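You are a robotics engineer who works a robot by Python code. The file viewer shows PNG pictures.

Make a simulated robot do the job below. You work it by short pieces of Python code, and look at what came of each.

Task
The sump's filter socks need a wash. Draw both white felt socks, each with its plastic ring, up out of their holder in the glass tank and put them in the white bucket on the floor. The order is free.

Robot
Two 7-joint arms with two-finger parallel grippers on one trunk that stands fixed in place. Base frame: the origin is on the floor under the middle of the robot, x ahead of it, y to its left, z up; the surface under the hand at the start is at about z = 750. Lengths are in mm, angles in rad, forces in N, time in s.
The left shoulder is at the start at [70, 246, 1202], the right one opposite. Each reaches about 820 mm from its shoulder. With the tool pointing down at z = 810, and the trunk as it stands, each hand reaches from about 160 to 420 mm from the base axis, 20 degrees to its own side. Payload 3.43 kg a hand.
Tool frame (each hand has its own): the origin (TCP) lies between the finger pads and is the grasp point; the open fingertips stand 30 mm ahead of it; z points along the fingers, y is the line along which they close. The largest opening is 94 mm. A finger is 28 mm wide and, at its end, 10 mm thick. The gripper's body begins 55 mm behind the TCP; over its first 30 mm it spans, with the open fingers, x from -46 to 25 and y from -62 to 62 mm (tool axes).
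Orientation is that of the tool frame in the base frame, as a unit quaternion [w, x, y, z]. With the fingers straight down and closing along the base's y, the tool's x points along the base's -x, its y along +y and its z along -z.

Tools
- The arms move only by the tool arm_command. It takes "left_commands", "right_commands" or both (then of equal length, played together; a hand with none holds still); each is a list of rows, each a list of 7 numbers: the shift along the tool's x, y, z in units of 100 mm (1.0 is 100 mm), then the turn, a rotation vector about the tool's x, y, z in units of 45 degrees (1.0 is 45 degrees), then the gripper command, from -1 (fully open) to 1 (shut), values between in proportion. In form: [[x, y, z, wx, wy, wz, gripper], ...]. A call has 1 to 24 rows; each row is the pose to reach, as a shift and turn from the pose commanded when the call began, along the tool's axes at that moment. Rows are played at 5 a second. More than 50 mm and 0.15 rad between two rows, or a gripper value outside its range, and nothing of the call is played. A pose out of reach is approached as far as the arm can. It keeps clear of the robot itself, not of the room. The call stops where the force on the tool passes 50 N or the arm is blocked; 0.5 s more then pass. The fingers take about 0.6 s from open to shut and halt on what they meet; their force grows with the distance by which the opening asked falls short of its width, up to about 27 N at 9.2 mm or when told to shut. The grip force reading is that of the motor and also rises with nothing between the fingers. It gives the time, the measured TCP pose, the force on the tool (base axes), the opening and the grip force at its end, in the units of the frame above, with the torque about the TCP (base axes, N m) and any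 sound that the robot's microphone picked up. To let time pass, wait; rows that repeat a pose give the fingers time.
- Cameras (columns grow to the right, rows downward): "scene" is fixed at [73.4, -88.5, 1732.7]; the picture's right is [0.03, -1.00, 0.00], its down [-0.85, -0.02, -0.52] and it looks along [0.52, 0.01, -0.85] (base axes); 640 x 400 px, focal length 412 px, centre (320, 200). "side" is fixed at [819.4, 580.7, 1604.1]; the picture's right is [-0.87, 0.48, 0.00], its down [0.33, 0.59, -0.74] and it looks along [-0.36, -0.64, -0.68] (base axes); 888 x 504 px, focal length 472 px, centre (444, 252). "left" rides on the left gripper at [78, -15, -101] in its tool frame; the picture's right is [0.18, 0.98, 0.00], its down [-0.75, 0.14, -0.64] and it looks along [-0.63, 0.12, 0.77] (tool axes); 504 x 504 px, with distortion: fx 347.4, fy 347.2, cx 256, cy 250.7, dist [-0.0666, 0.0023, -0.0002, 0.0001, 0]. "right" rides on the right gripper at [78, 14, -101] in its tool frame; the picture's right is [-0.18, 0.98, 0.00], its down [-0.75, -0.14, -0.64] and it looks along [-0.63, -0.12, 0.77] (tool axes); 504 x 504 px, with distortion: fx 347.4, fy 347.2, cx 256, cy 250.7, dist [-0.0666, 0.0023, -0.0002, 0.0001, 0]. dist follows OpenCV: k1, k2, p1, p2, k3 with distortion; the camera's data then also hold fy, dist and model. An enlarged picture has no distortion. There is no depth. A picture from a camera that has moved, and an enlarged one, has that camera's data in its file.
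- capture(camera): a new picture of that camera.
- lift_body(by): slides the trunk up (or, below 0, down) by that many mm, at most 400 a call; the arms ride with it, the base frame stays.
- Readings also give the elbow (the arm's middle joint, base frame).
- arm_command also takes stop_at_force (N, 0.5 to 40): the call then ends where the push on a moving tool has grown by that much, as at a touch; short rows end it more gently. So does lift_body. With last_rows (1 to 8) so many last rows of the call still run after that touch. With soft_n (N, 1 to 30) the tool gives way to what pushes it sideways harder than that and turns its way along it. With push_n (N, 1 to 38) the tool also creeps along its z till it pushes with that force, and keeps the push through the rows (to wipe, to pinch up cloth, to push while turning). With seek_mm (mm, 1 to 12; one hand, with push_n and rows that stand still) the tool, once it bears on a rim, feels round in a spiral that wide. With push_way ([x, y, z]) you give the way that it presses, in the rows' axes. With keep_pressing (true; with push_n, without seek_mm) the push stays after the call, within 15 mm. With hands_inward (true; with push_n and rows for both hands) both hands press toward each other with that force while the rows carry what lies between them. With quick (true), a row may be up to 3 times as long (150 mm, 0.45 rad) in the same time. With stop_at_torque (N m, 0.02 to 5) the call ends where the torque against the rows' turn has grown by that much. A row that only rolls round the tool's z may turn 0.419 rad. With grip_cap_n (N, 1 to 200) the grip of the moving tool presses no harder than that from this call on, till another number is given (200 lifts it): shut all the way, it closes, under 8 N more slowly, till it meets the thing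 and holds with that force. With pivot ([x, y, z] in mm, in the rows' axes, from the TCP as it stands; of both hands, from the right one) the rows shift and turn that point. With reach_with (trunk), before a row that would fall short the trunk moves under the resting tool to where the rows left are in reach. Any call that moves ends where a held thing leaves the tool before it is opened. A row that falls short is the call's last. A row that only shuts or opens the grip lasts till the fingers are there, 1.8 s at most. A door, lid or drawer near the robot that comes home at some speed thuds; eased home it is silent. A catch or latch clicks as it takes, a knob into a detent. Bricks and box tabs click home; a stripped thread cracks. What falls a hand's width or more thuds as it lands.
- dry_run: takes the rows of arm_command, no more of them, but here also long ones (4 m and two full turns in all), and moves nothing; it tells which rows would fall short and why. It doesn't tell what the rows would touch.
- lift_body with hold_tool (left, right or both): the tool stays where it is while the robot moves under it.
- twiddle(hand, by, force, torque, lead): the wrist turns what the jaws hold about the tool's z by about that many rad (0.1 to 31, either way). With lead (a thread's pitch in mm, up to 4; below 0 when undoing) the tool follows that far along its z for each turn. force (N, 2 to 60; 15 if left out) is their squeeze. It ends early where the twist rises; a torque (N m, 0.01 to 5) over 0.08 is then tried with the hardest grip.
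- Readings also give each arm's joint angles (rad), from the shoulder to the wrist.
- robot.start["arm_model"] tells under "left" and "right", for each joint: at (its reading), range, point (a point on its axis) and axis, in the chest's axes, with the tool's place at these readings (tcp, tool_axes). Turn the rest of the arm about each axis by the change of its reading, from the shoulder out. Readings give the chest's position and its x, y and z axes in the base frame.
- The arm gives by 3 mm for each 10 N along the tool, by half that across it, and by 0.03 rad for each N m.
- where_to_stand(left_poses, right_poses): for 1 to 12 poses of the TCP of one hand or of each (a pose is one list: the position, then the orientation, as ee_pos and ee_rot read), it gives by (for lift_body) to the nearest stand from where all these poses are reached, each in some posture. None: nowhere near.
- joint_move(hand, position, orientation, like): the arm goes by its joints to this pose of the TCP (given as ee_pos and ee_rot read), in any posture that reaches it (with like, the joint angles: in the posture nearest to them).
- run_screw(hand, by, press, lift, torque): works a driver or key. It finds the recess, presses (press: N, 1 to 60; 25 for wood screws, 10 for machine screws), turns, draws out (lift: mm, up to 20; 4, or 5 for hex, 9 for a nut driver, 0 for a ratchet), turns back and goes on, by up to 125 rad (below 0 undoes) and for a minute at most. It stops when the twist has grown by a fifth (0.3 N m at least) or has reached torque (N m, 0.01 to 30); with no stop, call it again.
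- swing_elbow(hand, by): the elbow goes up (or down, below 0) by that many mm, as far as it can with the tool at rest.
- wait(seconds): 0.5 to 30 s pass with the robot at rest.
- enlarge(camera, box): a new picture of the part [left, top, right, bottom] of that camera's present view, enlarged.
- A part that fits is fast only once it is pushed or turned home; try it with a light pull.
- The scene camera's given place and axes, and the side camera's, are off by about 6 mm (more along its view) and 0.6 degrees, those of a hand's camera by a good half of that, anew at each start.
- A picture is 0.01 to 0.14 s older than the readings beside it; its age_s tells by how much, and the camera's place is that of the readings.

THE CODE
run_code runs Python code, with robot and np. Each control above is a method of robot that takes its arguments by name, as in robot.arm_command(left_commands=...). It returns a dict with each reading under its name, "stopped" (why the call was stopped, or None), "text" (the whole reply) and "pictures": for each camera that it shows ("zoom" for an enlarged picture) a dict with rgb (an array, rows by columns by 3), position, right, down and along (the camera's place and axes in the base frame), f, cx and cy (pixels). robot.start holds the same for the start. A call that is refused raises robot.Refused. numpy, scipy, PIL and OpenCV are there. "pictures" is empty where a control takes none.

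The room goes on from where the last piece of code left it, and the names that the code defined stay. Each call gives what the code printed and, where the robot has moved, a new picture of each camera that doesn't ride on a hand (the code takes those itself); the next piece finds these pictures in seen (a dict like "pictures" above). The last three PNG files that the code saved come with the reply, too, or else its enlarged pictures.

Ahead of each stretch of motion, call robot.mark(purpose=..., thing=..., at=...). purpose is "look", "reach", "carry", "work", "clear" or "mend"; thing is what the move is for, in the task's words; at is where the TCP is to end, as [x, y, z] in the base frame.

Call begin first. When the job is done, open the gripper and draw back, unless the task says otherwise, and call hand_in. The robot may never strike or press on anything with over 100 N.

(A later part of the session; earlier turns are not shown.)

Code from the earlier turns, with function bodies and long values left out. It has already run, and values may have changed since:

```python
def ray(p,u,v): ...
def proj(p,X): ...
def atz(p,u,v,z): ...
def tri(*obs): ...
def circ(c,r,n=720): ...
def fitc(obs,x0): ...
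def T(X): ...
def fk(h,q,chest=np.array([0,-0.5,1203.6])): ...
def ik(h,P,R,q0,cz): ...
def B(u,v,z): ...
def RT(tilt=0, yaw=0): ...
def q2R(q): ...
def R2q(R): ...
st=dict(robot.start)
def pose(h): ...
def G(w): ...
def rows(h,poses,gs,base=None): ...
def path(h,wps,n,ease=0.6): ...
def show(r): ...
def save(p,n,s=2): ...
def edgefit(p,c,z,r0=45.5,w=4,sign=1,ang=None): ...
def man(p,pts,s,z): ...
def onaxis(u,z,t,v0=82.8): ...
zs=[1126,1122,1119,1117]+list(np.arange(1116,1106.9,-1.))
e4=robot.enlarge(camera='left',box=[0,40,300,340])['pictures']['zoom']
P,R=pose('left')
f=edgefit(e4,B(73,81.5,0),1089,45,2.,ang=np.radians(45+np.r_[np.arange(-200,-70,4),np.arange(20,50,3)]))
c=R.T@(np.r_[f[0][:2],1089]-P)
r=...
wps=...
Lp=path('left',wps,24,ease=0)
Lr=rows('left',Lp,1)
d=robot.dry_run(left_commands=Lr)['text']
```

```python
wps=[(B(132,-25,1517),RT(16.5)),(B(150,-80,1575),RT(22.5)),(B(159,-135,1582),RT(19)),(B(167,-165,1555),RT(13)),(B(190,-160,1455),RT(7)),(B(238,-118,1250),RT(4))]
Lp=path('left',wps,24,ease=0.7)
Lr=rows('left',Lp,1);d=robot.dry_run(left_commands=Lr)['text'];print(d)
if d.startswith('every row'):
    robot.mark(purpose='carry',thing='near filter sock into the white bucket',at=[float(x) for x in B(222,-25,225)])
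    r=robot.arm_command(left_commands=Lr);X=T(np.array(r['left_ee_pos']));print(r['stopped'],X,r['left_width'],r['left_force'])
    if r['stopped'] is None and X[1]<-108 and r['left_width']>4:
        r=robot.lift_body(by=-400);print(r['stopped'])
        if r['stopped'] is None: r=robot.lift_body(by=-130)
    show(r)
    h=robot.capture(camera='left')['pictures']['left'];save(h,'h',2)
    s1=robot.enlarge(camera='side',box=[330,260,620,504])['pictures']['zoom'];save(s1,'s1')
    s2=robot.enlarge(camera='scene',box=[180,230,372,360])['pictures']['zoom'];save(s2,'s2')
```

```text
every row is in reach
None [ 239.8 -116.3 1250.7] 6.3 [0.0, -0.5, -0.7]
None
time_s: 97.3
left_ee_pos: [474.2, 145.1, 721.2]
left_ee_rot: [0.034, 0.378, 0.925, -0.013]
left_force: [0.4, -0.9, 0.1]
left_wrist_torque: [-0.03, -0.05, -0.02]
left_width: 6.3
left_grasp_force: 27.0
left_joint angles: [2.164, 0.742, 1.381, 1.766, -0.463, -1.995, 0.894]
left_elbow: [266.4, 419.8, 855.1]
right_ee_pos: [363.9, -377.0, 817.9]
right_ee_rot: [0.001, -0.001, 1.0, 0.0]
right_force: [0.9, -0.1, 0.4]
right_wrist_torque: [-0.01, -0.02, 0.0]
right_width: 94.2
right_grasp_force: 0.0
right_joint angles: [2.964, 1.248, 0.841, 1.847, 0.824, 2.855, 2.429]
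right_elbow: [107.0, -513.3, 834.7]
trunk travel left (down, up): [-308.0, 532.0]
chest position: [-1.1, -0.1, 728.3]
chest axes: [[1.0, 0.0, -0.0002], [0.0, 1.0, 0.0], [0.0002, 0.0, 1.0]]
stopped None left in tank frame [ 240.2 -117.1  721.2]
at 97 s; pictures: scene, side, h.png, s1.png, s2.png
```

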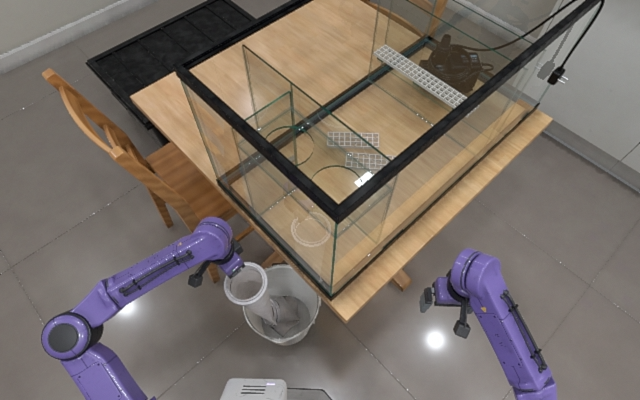

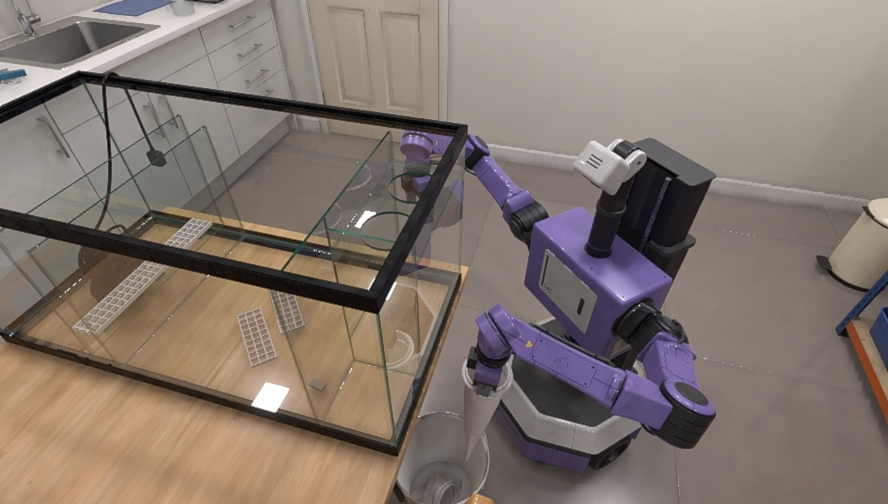

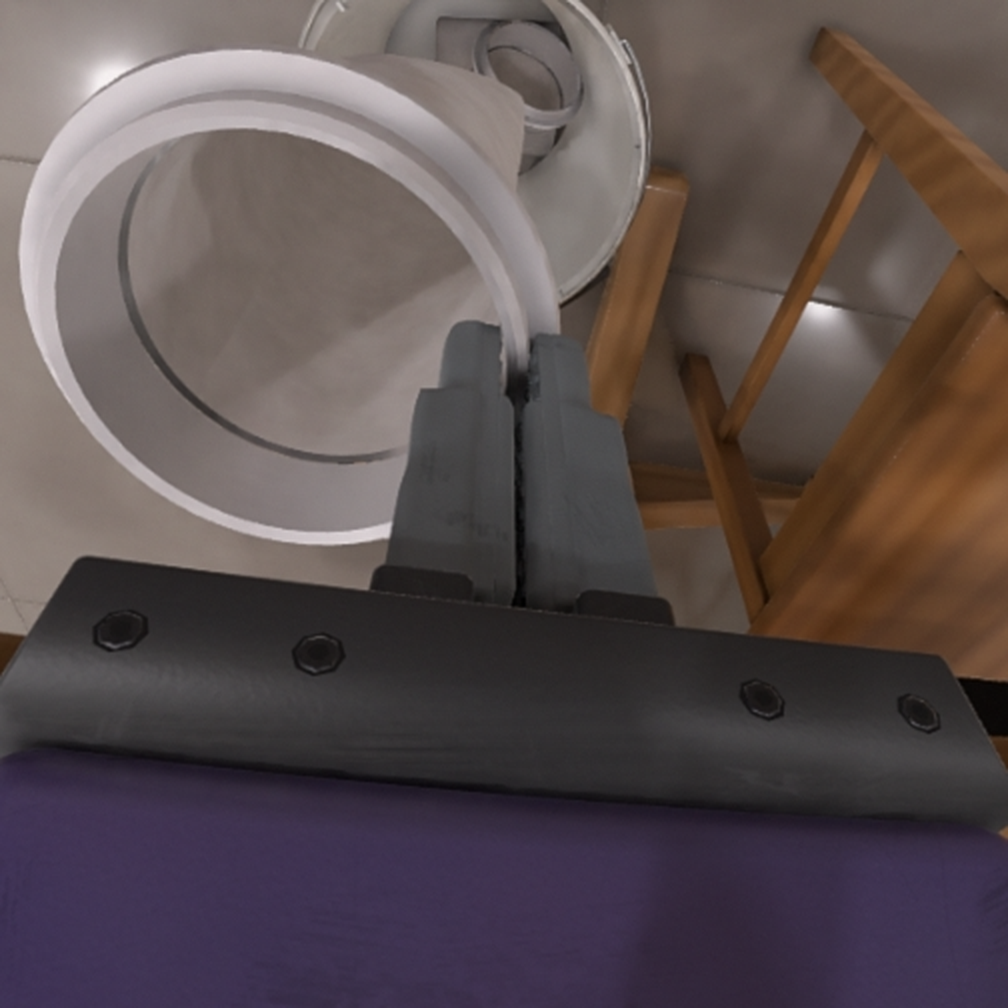

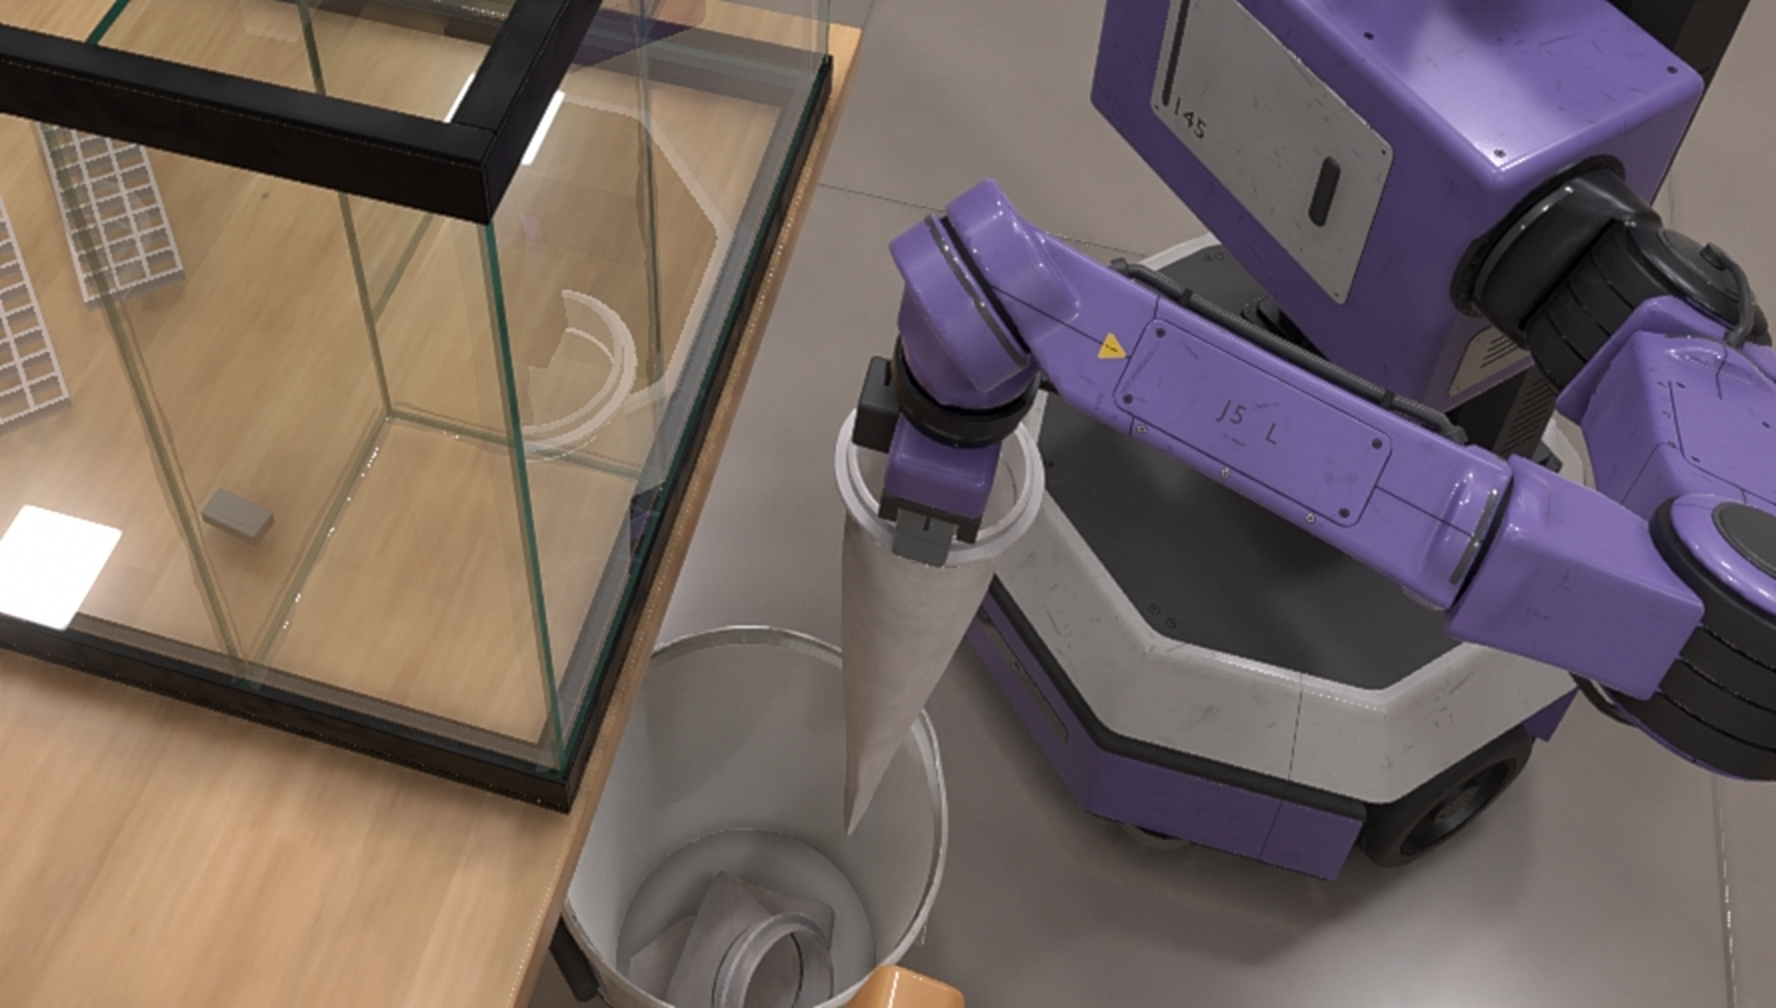

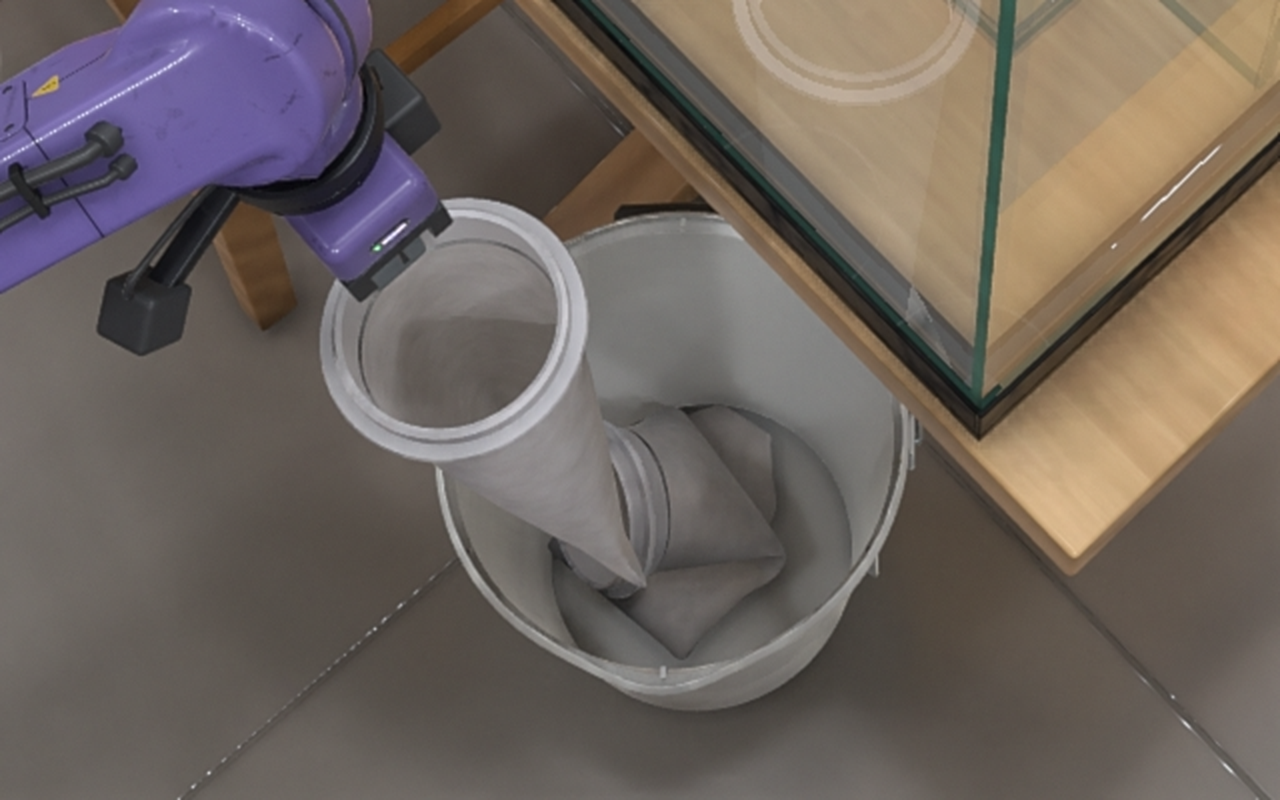

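```python
wps=[(B(233,-102,655),RT(11)),(B(226,-82,520),RT(14)),(B(223,-58,400),RT(11.5))]
w2=[(B(220,-34,315),RT(8)),(B(217,-22,228),RT(6))]
Lp=path('left',wps,15,ease=0.6)
Lr=rows('left',Lp,1);d=robot.dry_run(left_commands=Lr+rows('left',w2,1))['text'];print(d)
if d.startswith('every row'):
    r=robot.arm_command(left_commands=Lr);st.update({k:v for k,v in r.items() if k!='pictures'});print(r['stopped'],r['left_force'],r['left_width'])
    save(robot.enlarge(camera='scene',box=[200,240,372,360])['pictures']['zoom'],'s0')
    if r['stopped'] is None and np.linalg.norm(r['left_force'])<3:
        show(robot.arm_command(left_commands=rows('left',path('left',w2,12,ease=0),1),stop_at_force=4))
    h=robot.capture(camera='left')['pictures']['left'];save(h,'h',2)
    s1=robot.enlarge(camera='side',box=[350,380,570,504])['pictures']['zoom'];save(s1,'s1')
    s2=robot.enlarge(camera='scene',box=[200,240,372,360])['pictures']['zoom'];save(s2,'s2')
```

```text
every row is in reach
None [0.1, 0.2, -0.5] 6.3
time_s: 108.2
left_ee_pos: [525.4, 59.6, 229.7]
left_ee_rot: [0.047, 0.379, 0.924, -0.019]
left_force: [0.4, 1.0, -0.8]
left_wrist_torque: [-0.03, 0.01, -0.03]
left_width: 6.3
left_grasp_force: 27.3
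left_joint angles: [1.18, 0.236, 1.19, 1.091, -1.478, -1.04, 0.496]
left_elbow: [331.4, 285.4, 608.8]
right_ee_pos: [363.4, -375.3, 816.2]
right_ee_rot: [0.001, -0.001, 1.0, 0.0]
right_force: [-0.1, 0.4, -0.4]
right_wrist_torque: [0.01, 0.01, 0.02]
right_width: 94.2
right_grasp_force: 0.0
right_joint angles: [2.964, 1.25, 0.841, 1.847, 0.824, 2.857, 2.429]
right_elbow: [110.1, -514.5, 835.0]
left joints allow a turn about the tool's z of: [3.491, -2.443]
trunk travel left (down, up): [-308.0, 532.0]
chest position: [-1.1, 0.1, 728.4]
chest axes: [[1.0, 0.0, -0.0001], [0.0, 1.0, 0.0002], [0.0001, -0.0002, 1.0]]
stopped None left in tank frame [215.4 -20.6 229.7]
at 108 s; pictures: scene, side, h.png, s1.png, s2.png
```

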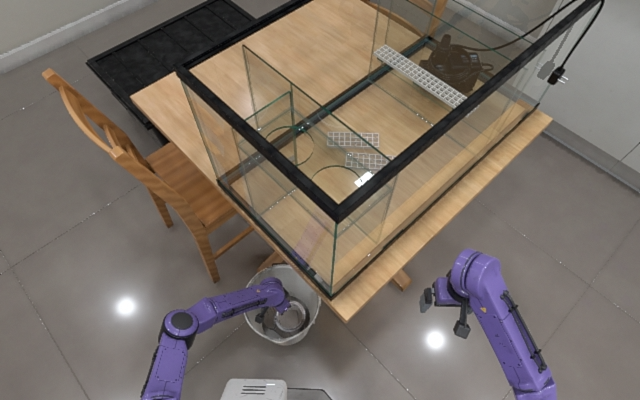

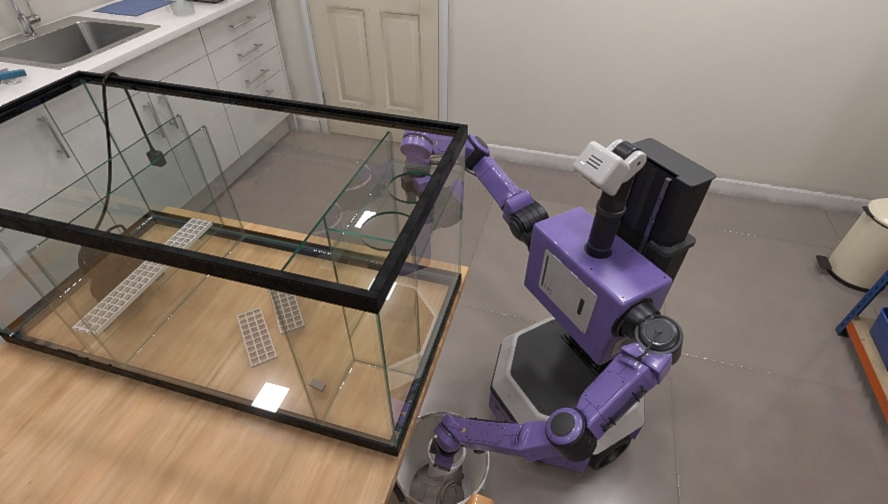

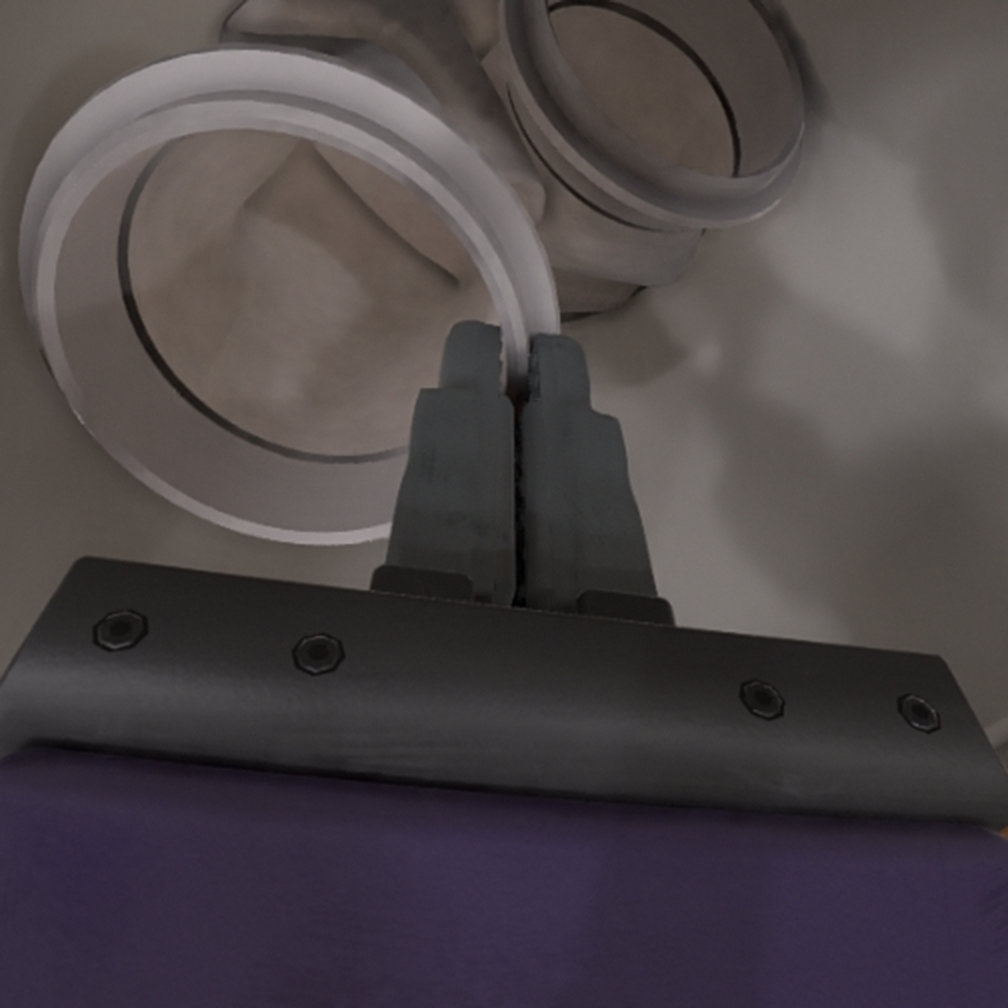

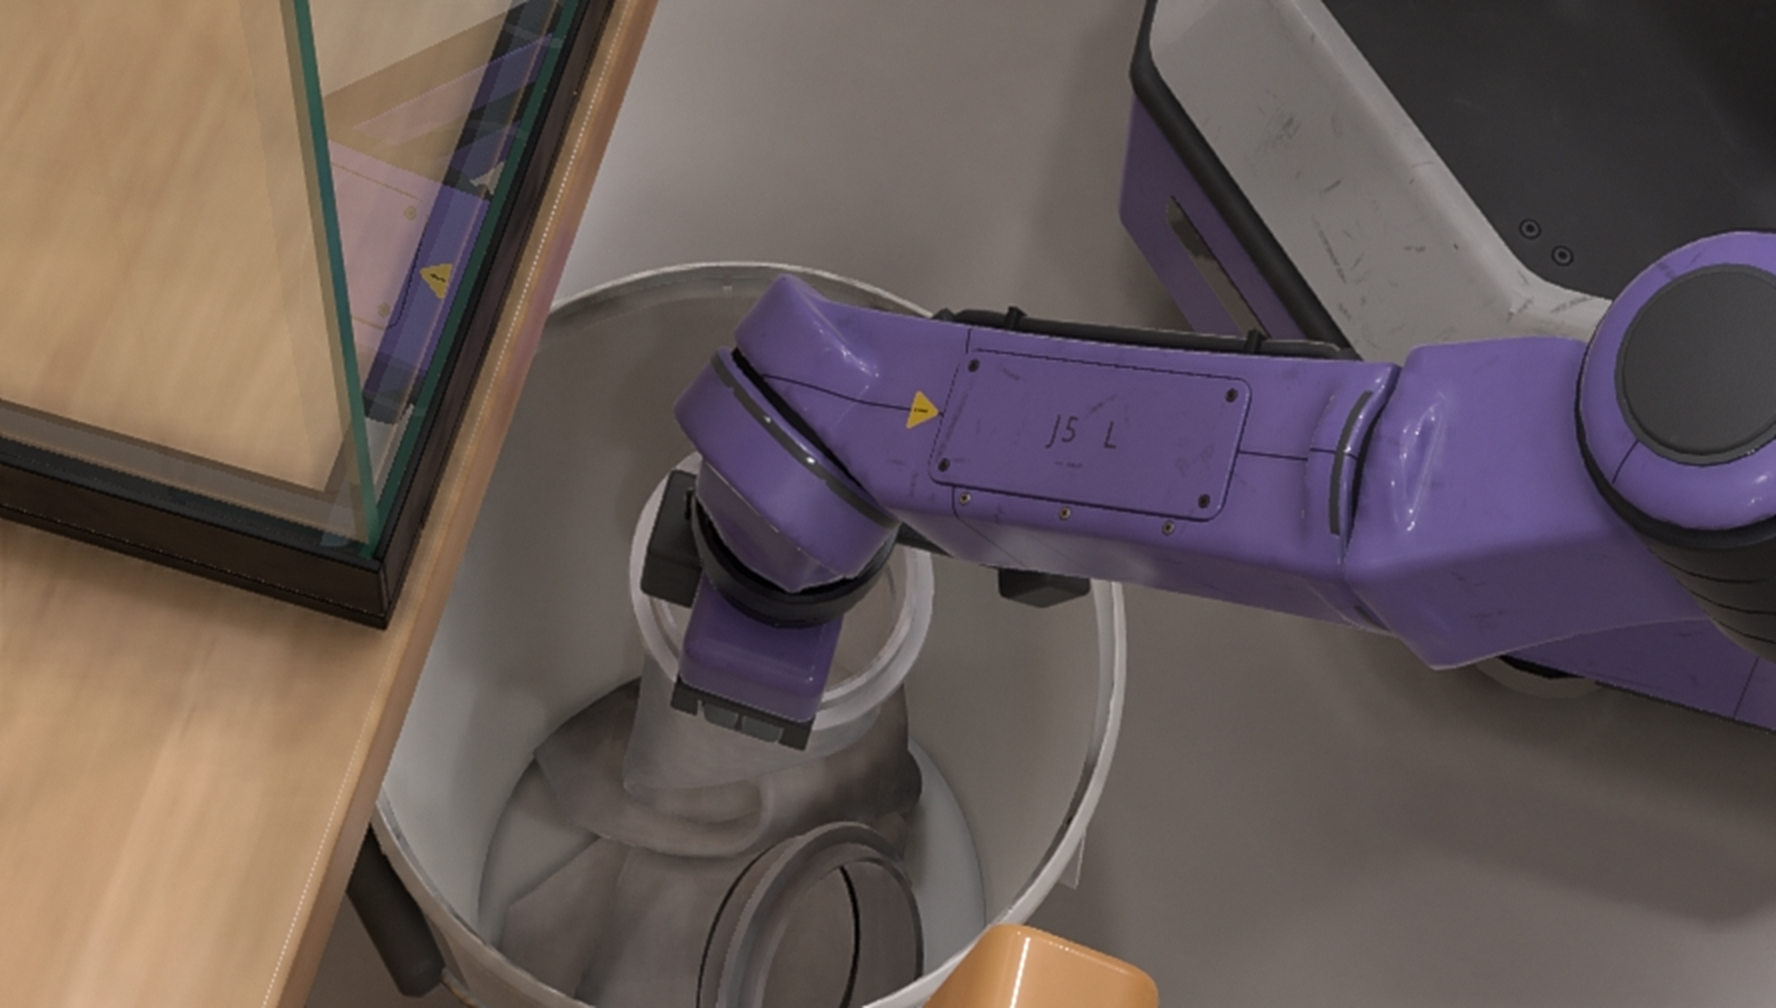

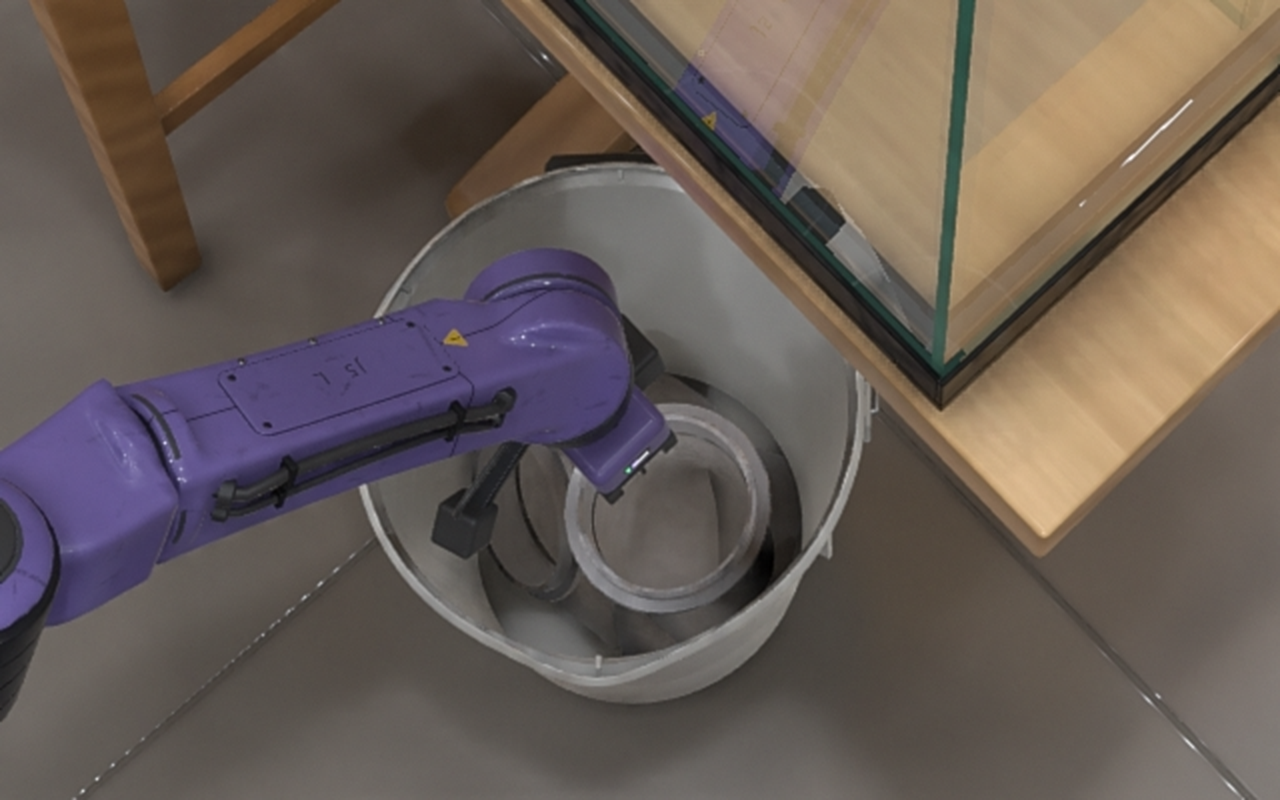

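```python
wps=[(B(214,-35,320),RT(5)),(B(205,-140,520),RT(0))]
Lp=path('left',wps,11,ease=0.7)
gs=[G(30),G(30),G(30),G(50),G(75)]+[-1]*6
Lr=[[0,0,0,0,0,0,G(30)]]+rows('left',Lp,gs);d=robot.dry_run(left_commands=Lr)['text'];print(d)
if d.startswith('every row'):
    robot.mark(purpose='clear',thing='near filter sock, now in the bucket',at=[float(x) for x in wps[-1][0]])
    show(robot.arm_command(left_commands=Lr))
    h=robot.capture(camera='left')['pictures']['left'];save(h,'h',2)
    s1=robot.enlarge(camera='side',box=[350,380,570,504])['pictures']['zoom'];save(s1,'s1')
    s2=robot.enlarge(camera='scene',box=[200,240,372,360])['pictures']['zoom'];save(s2,'s2')
```

```text
every row is in reach
time_s: 111.5
left_ee_pos: [434.4, 141.0, 518.3]
left_ee_rot: [0.001, 0.38, 0.925, 0.0]
left_force: [0.5, -0.4, -0.7]
left_wrist_torque: [0.0, -0.02, -0.03]
left_width: 93.6
left_grasp_force: 0.1
left_joint angles: [1.827, 0.805, 1.239, 2.042, -0.993, -1.627, 0.904]
left_elbow: [286.6, 434.2, 773.2]
right_ee_pos: [363.4, -375.2, 816.2]
right_ee_rot: [0.001, -0.001, 1.0, 0.0]
right_force: [-0.9, 0.5, 0.2]
right_wrist_torque: [0.01, -0.01, -0.02]
right_width: 94.2
right_grasp_force: 0.0
right_joint angles: [2.962, 1.251, 0.843, 1.85, 0.822, 2.855, 2.431]
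right_elbow: [110.1, -514.5, 835.0]
left joints allow a turn about the tool's z of: [4.538, -3.491]
trunk travel left (down, up): [-308.0, 532.0]
chest position: [0.2, -0.4, 728.7]
chest axes: [[1.0, 0.0, -0.0001], [0.0, 1.0, 0.0001], [0.0001, -0.0001, 1.0]]
stopped None left in tank frame [ 209.3 -142.5  518.3]
at 111 s; pictures: scene, side, h.png, s1.png, s2.png
```

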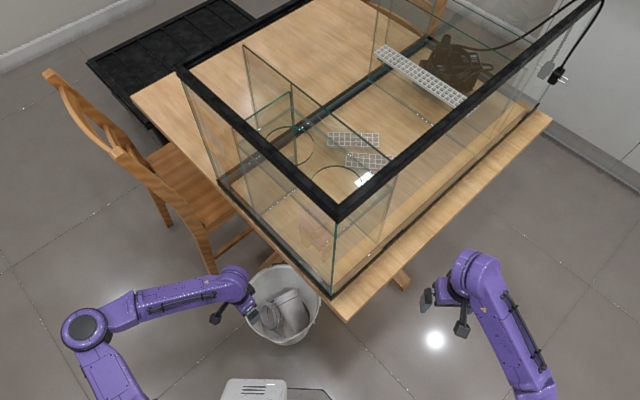

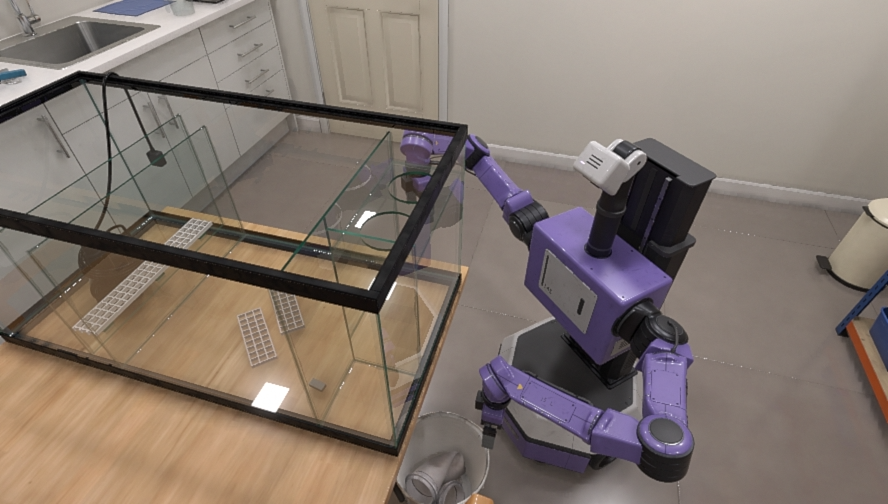

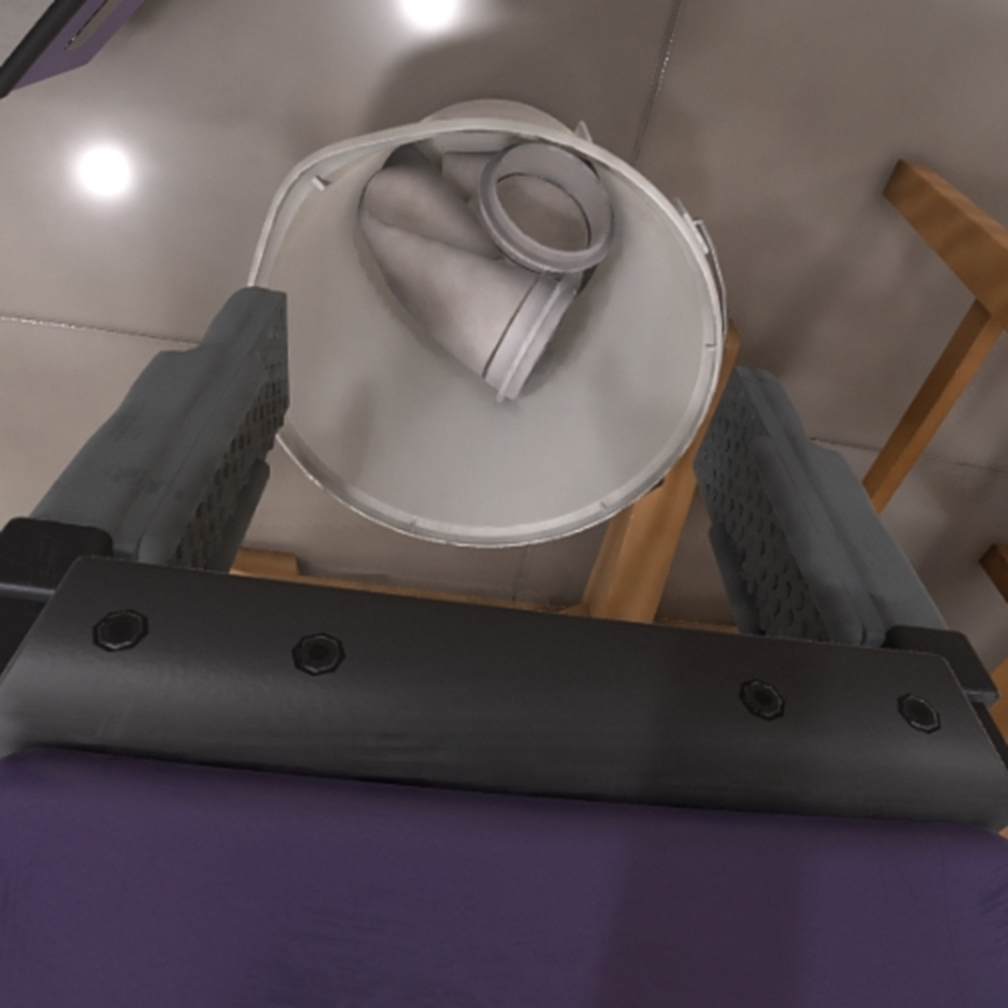

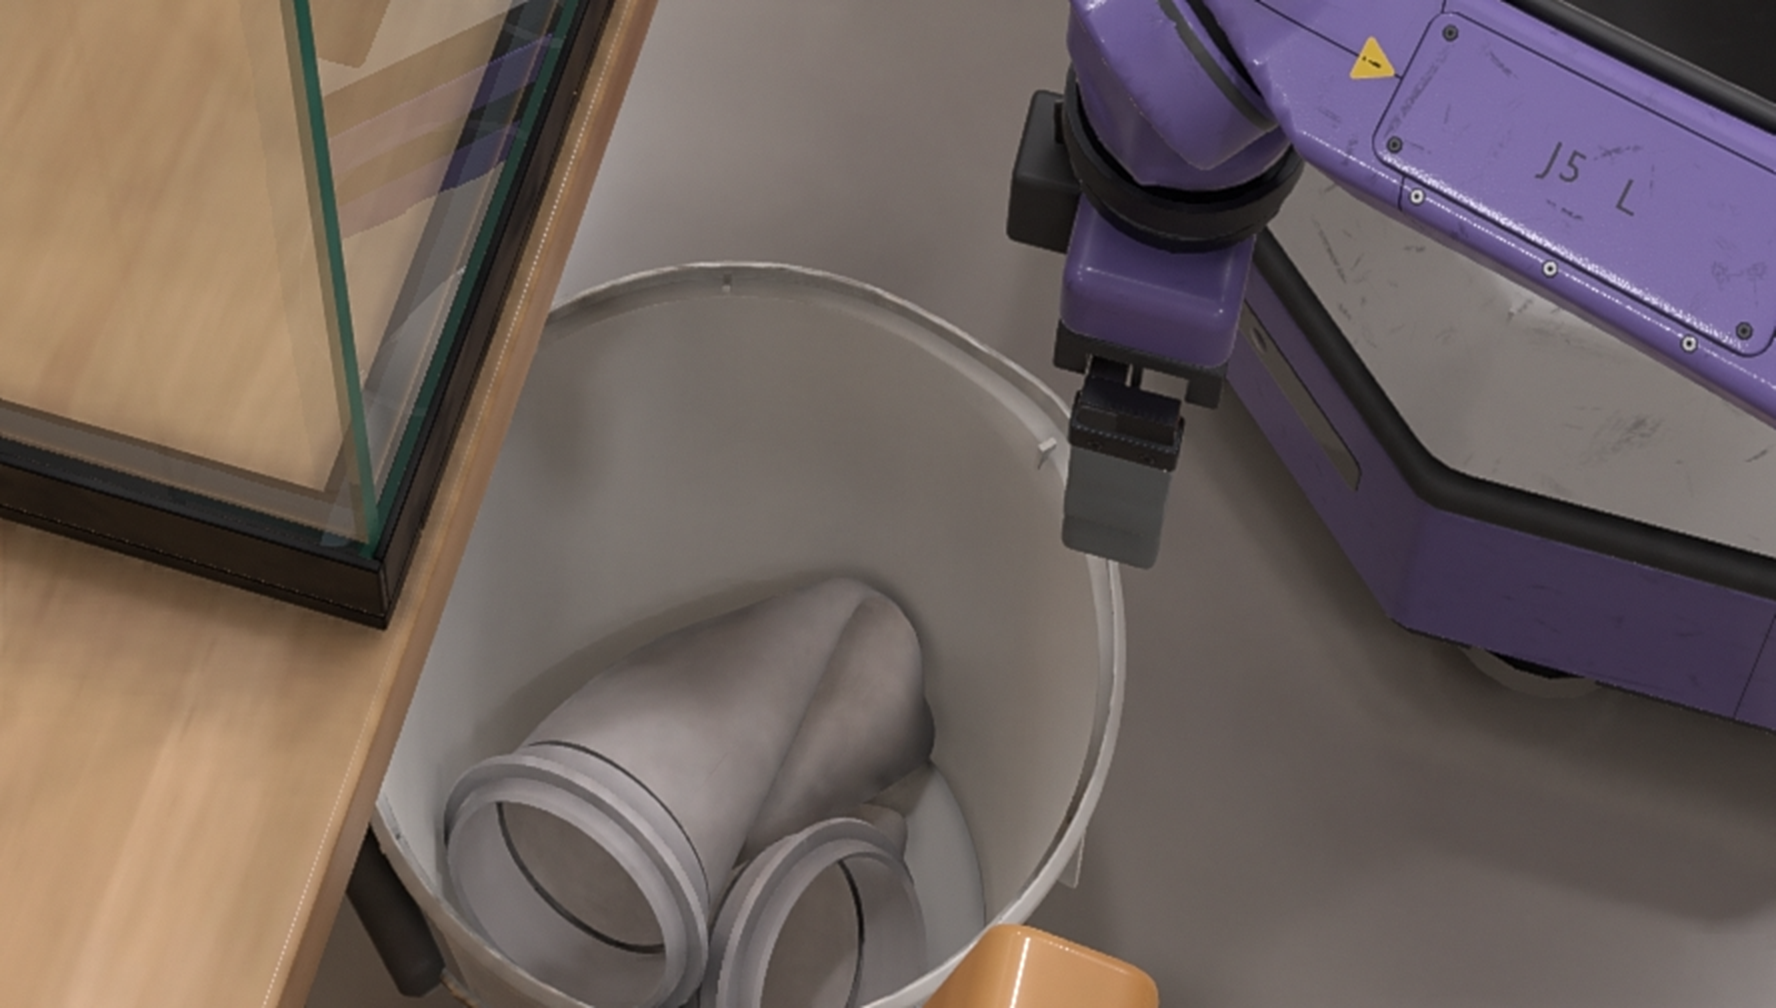

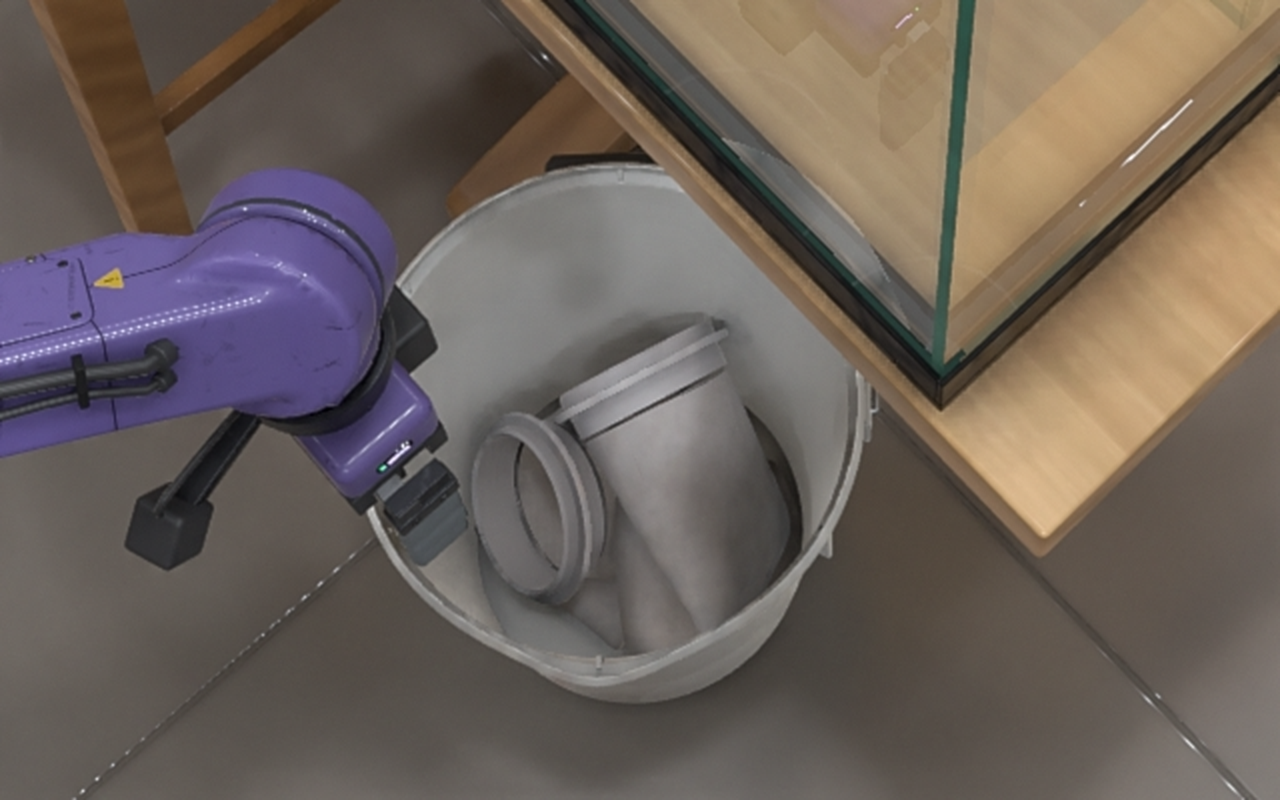

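Request:
hand_in()

```text
Handed in.
```

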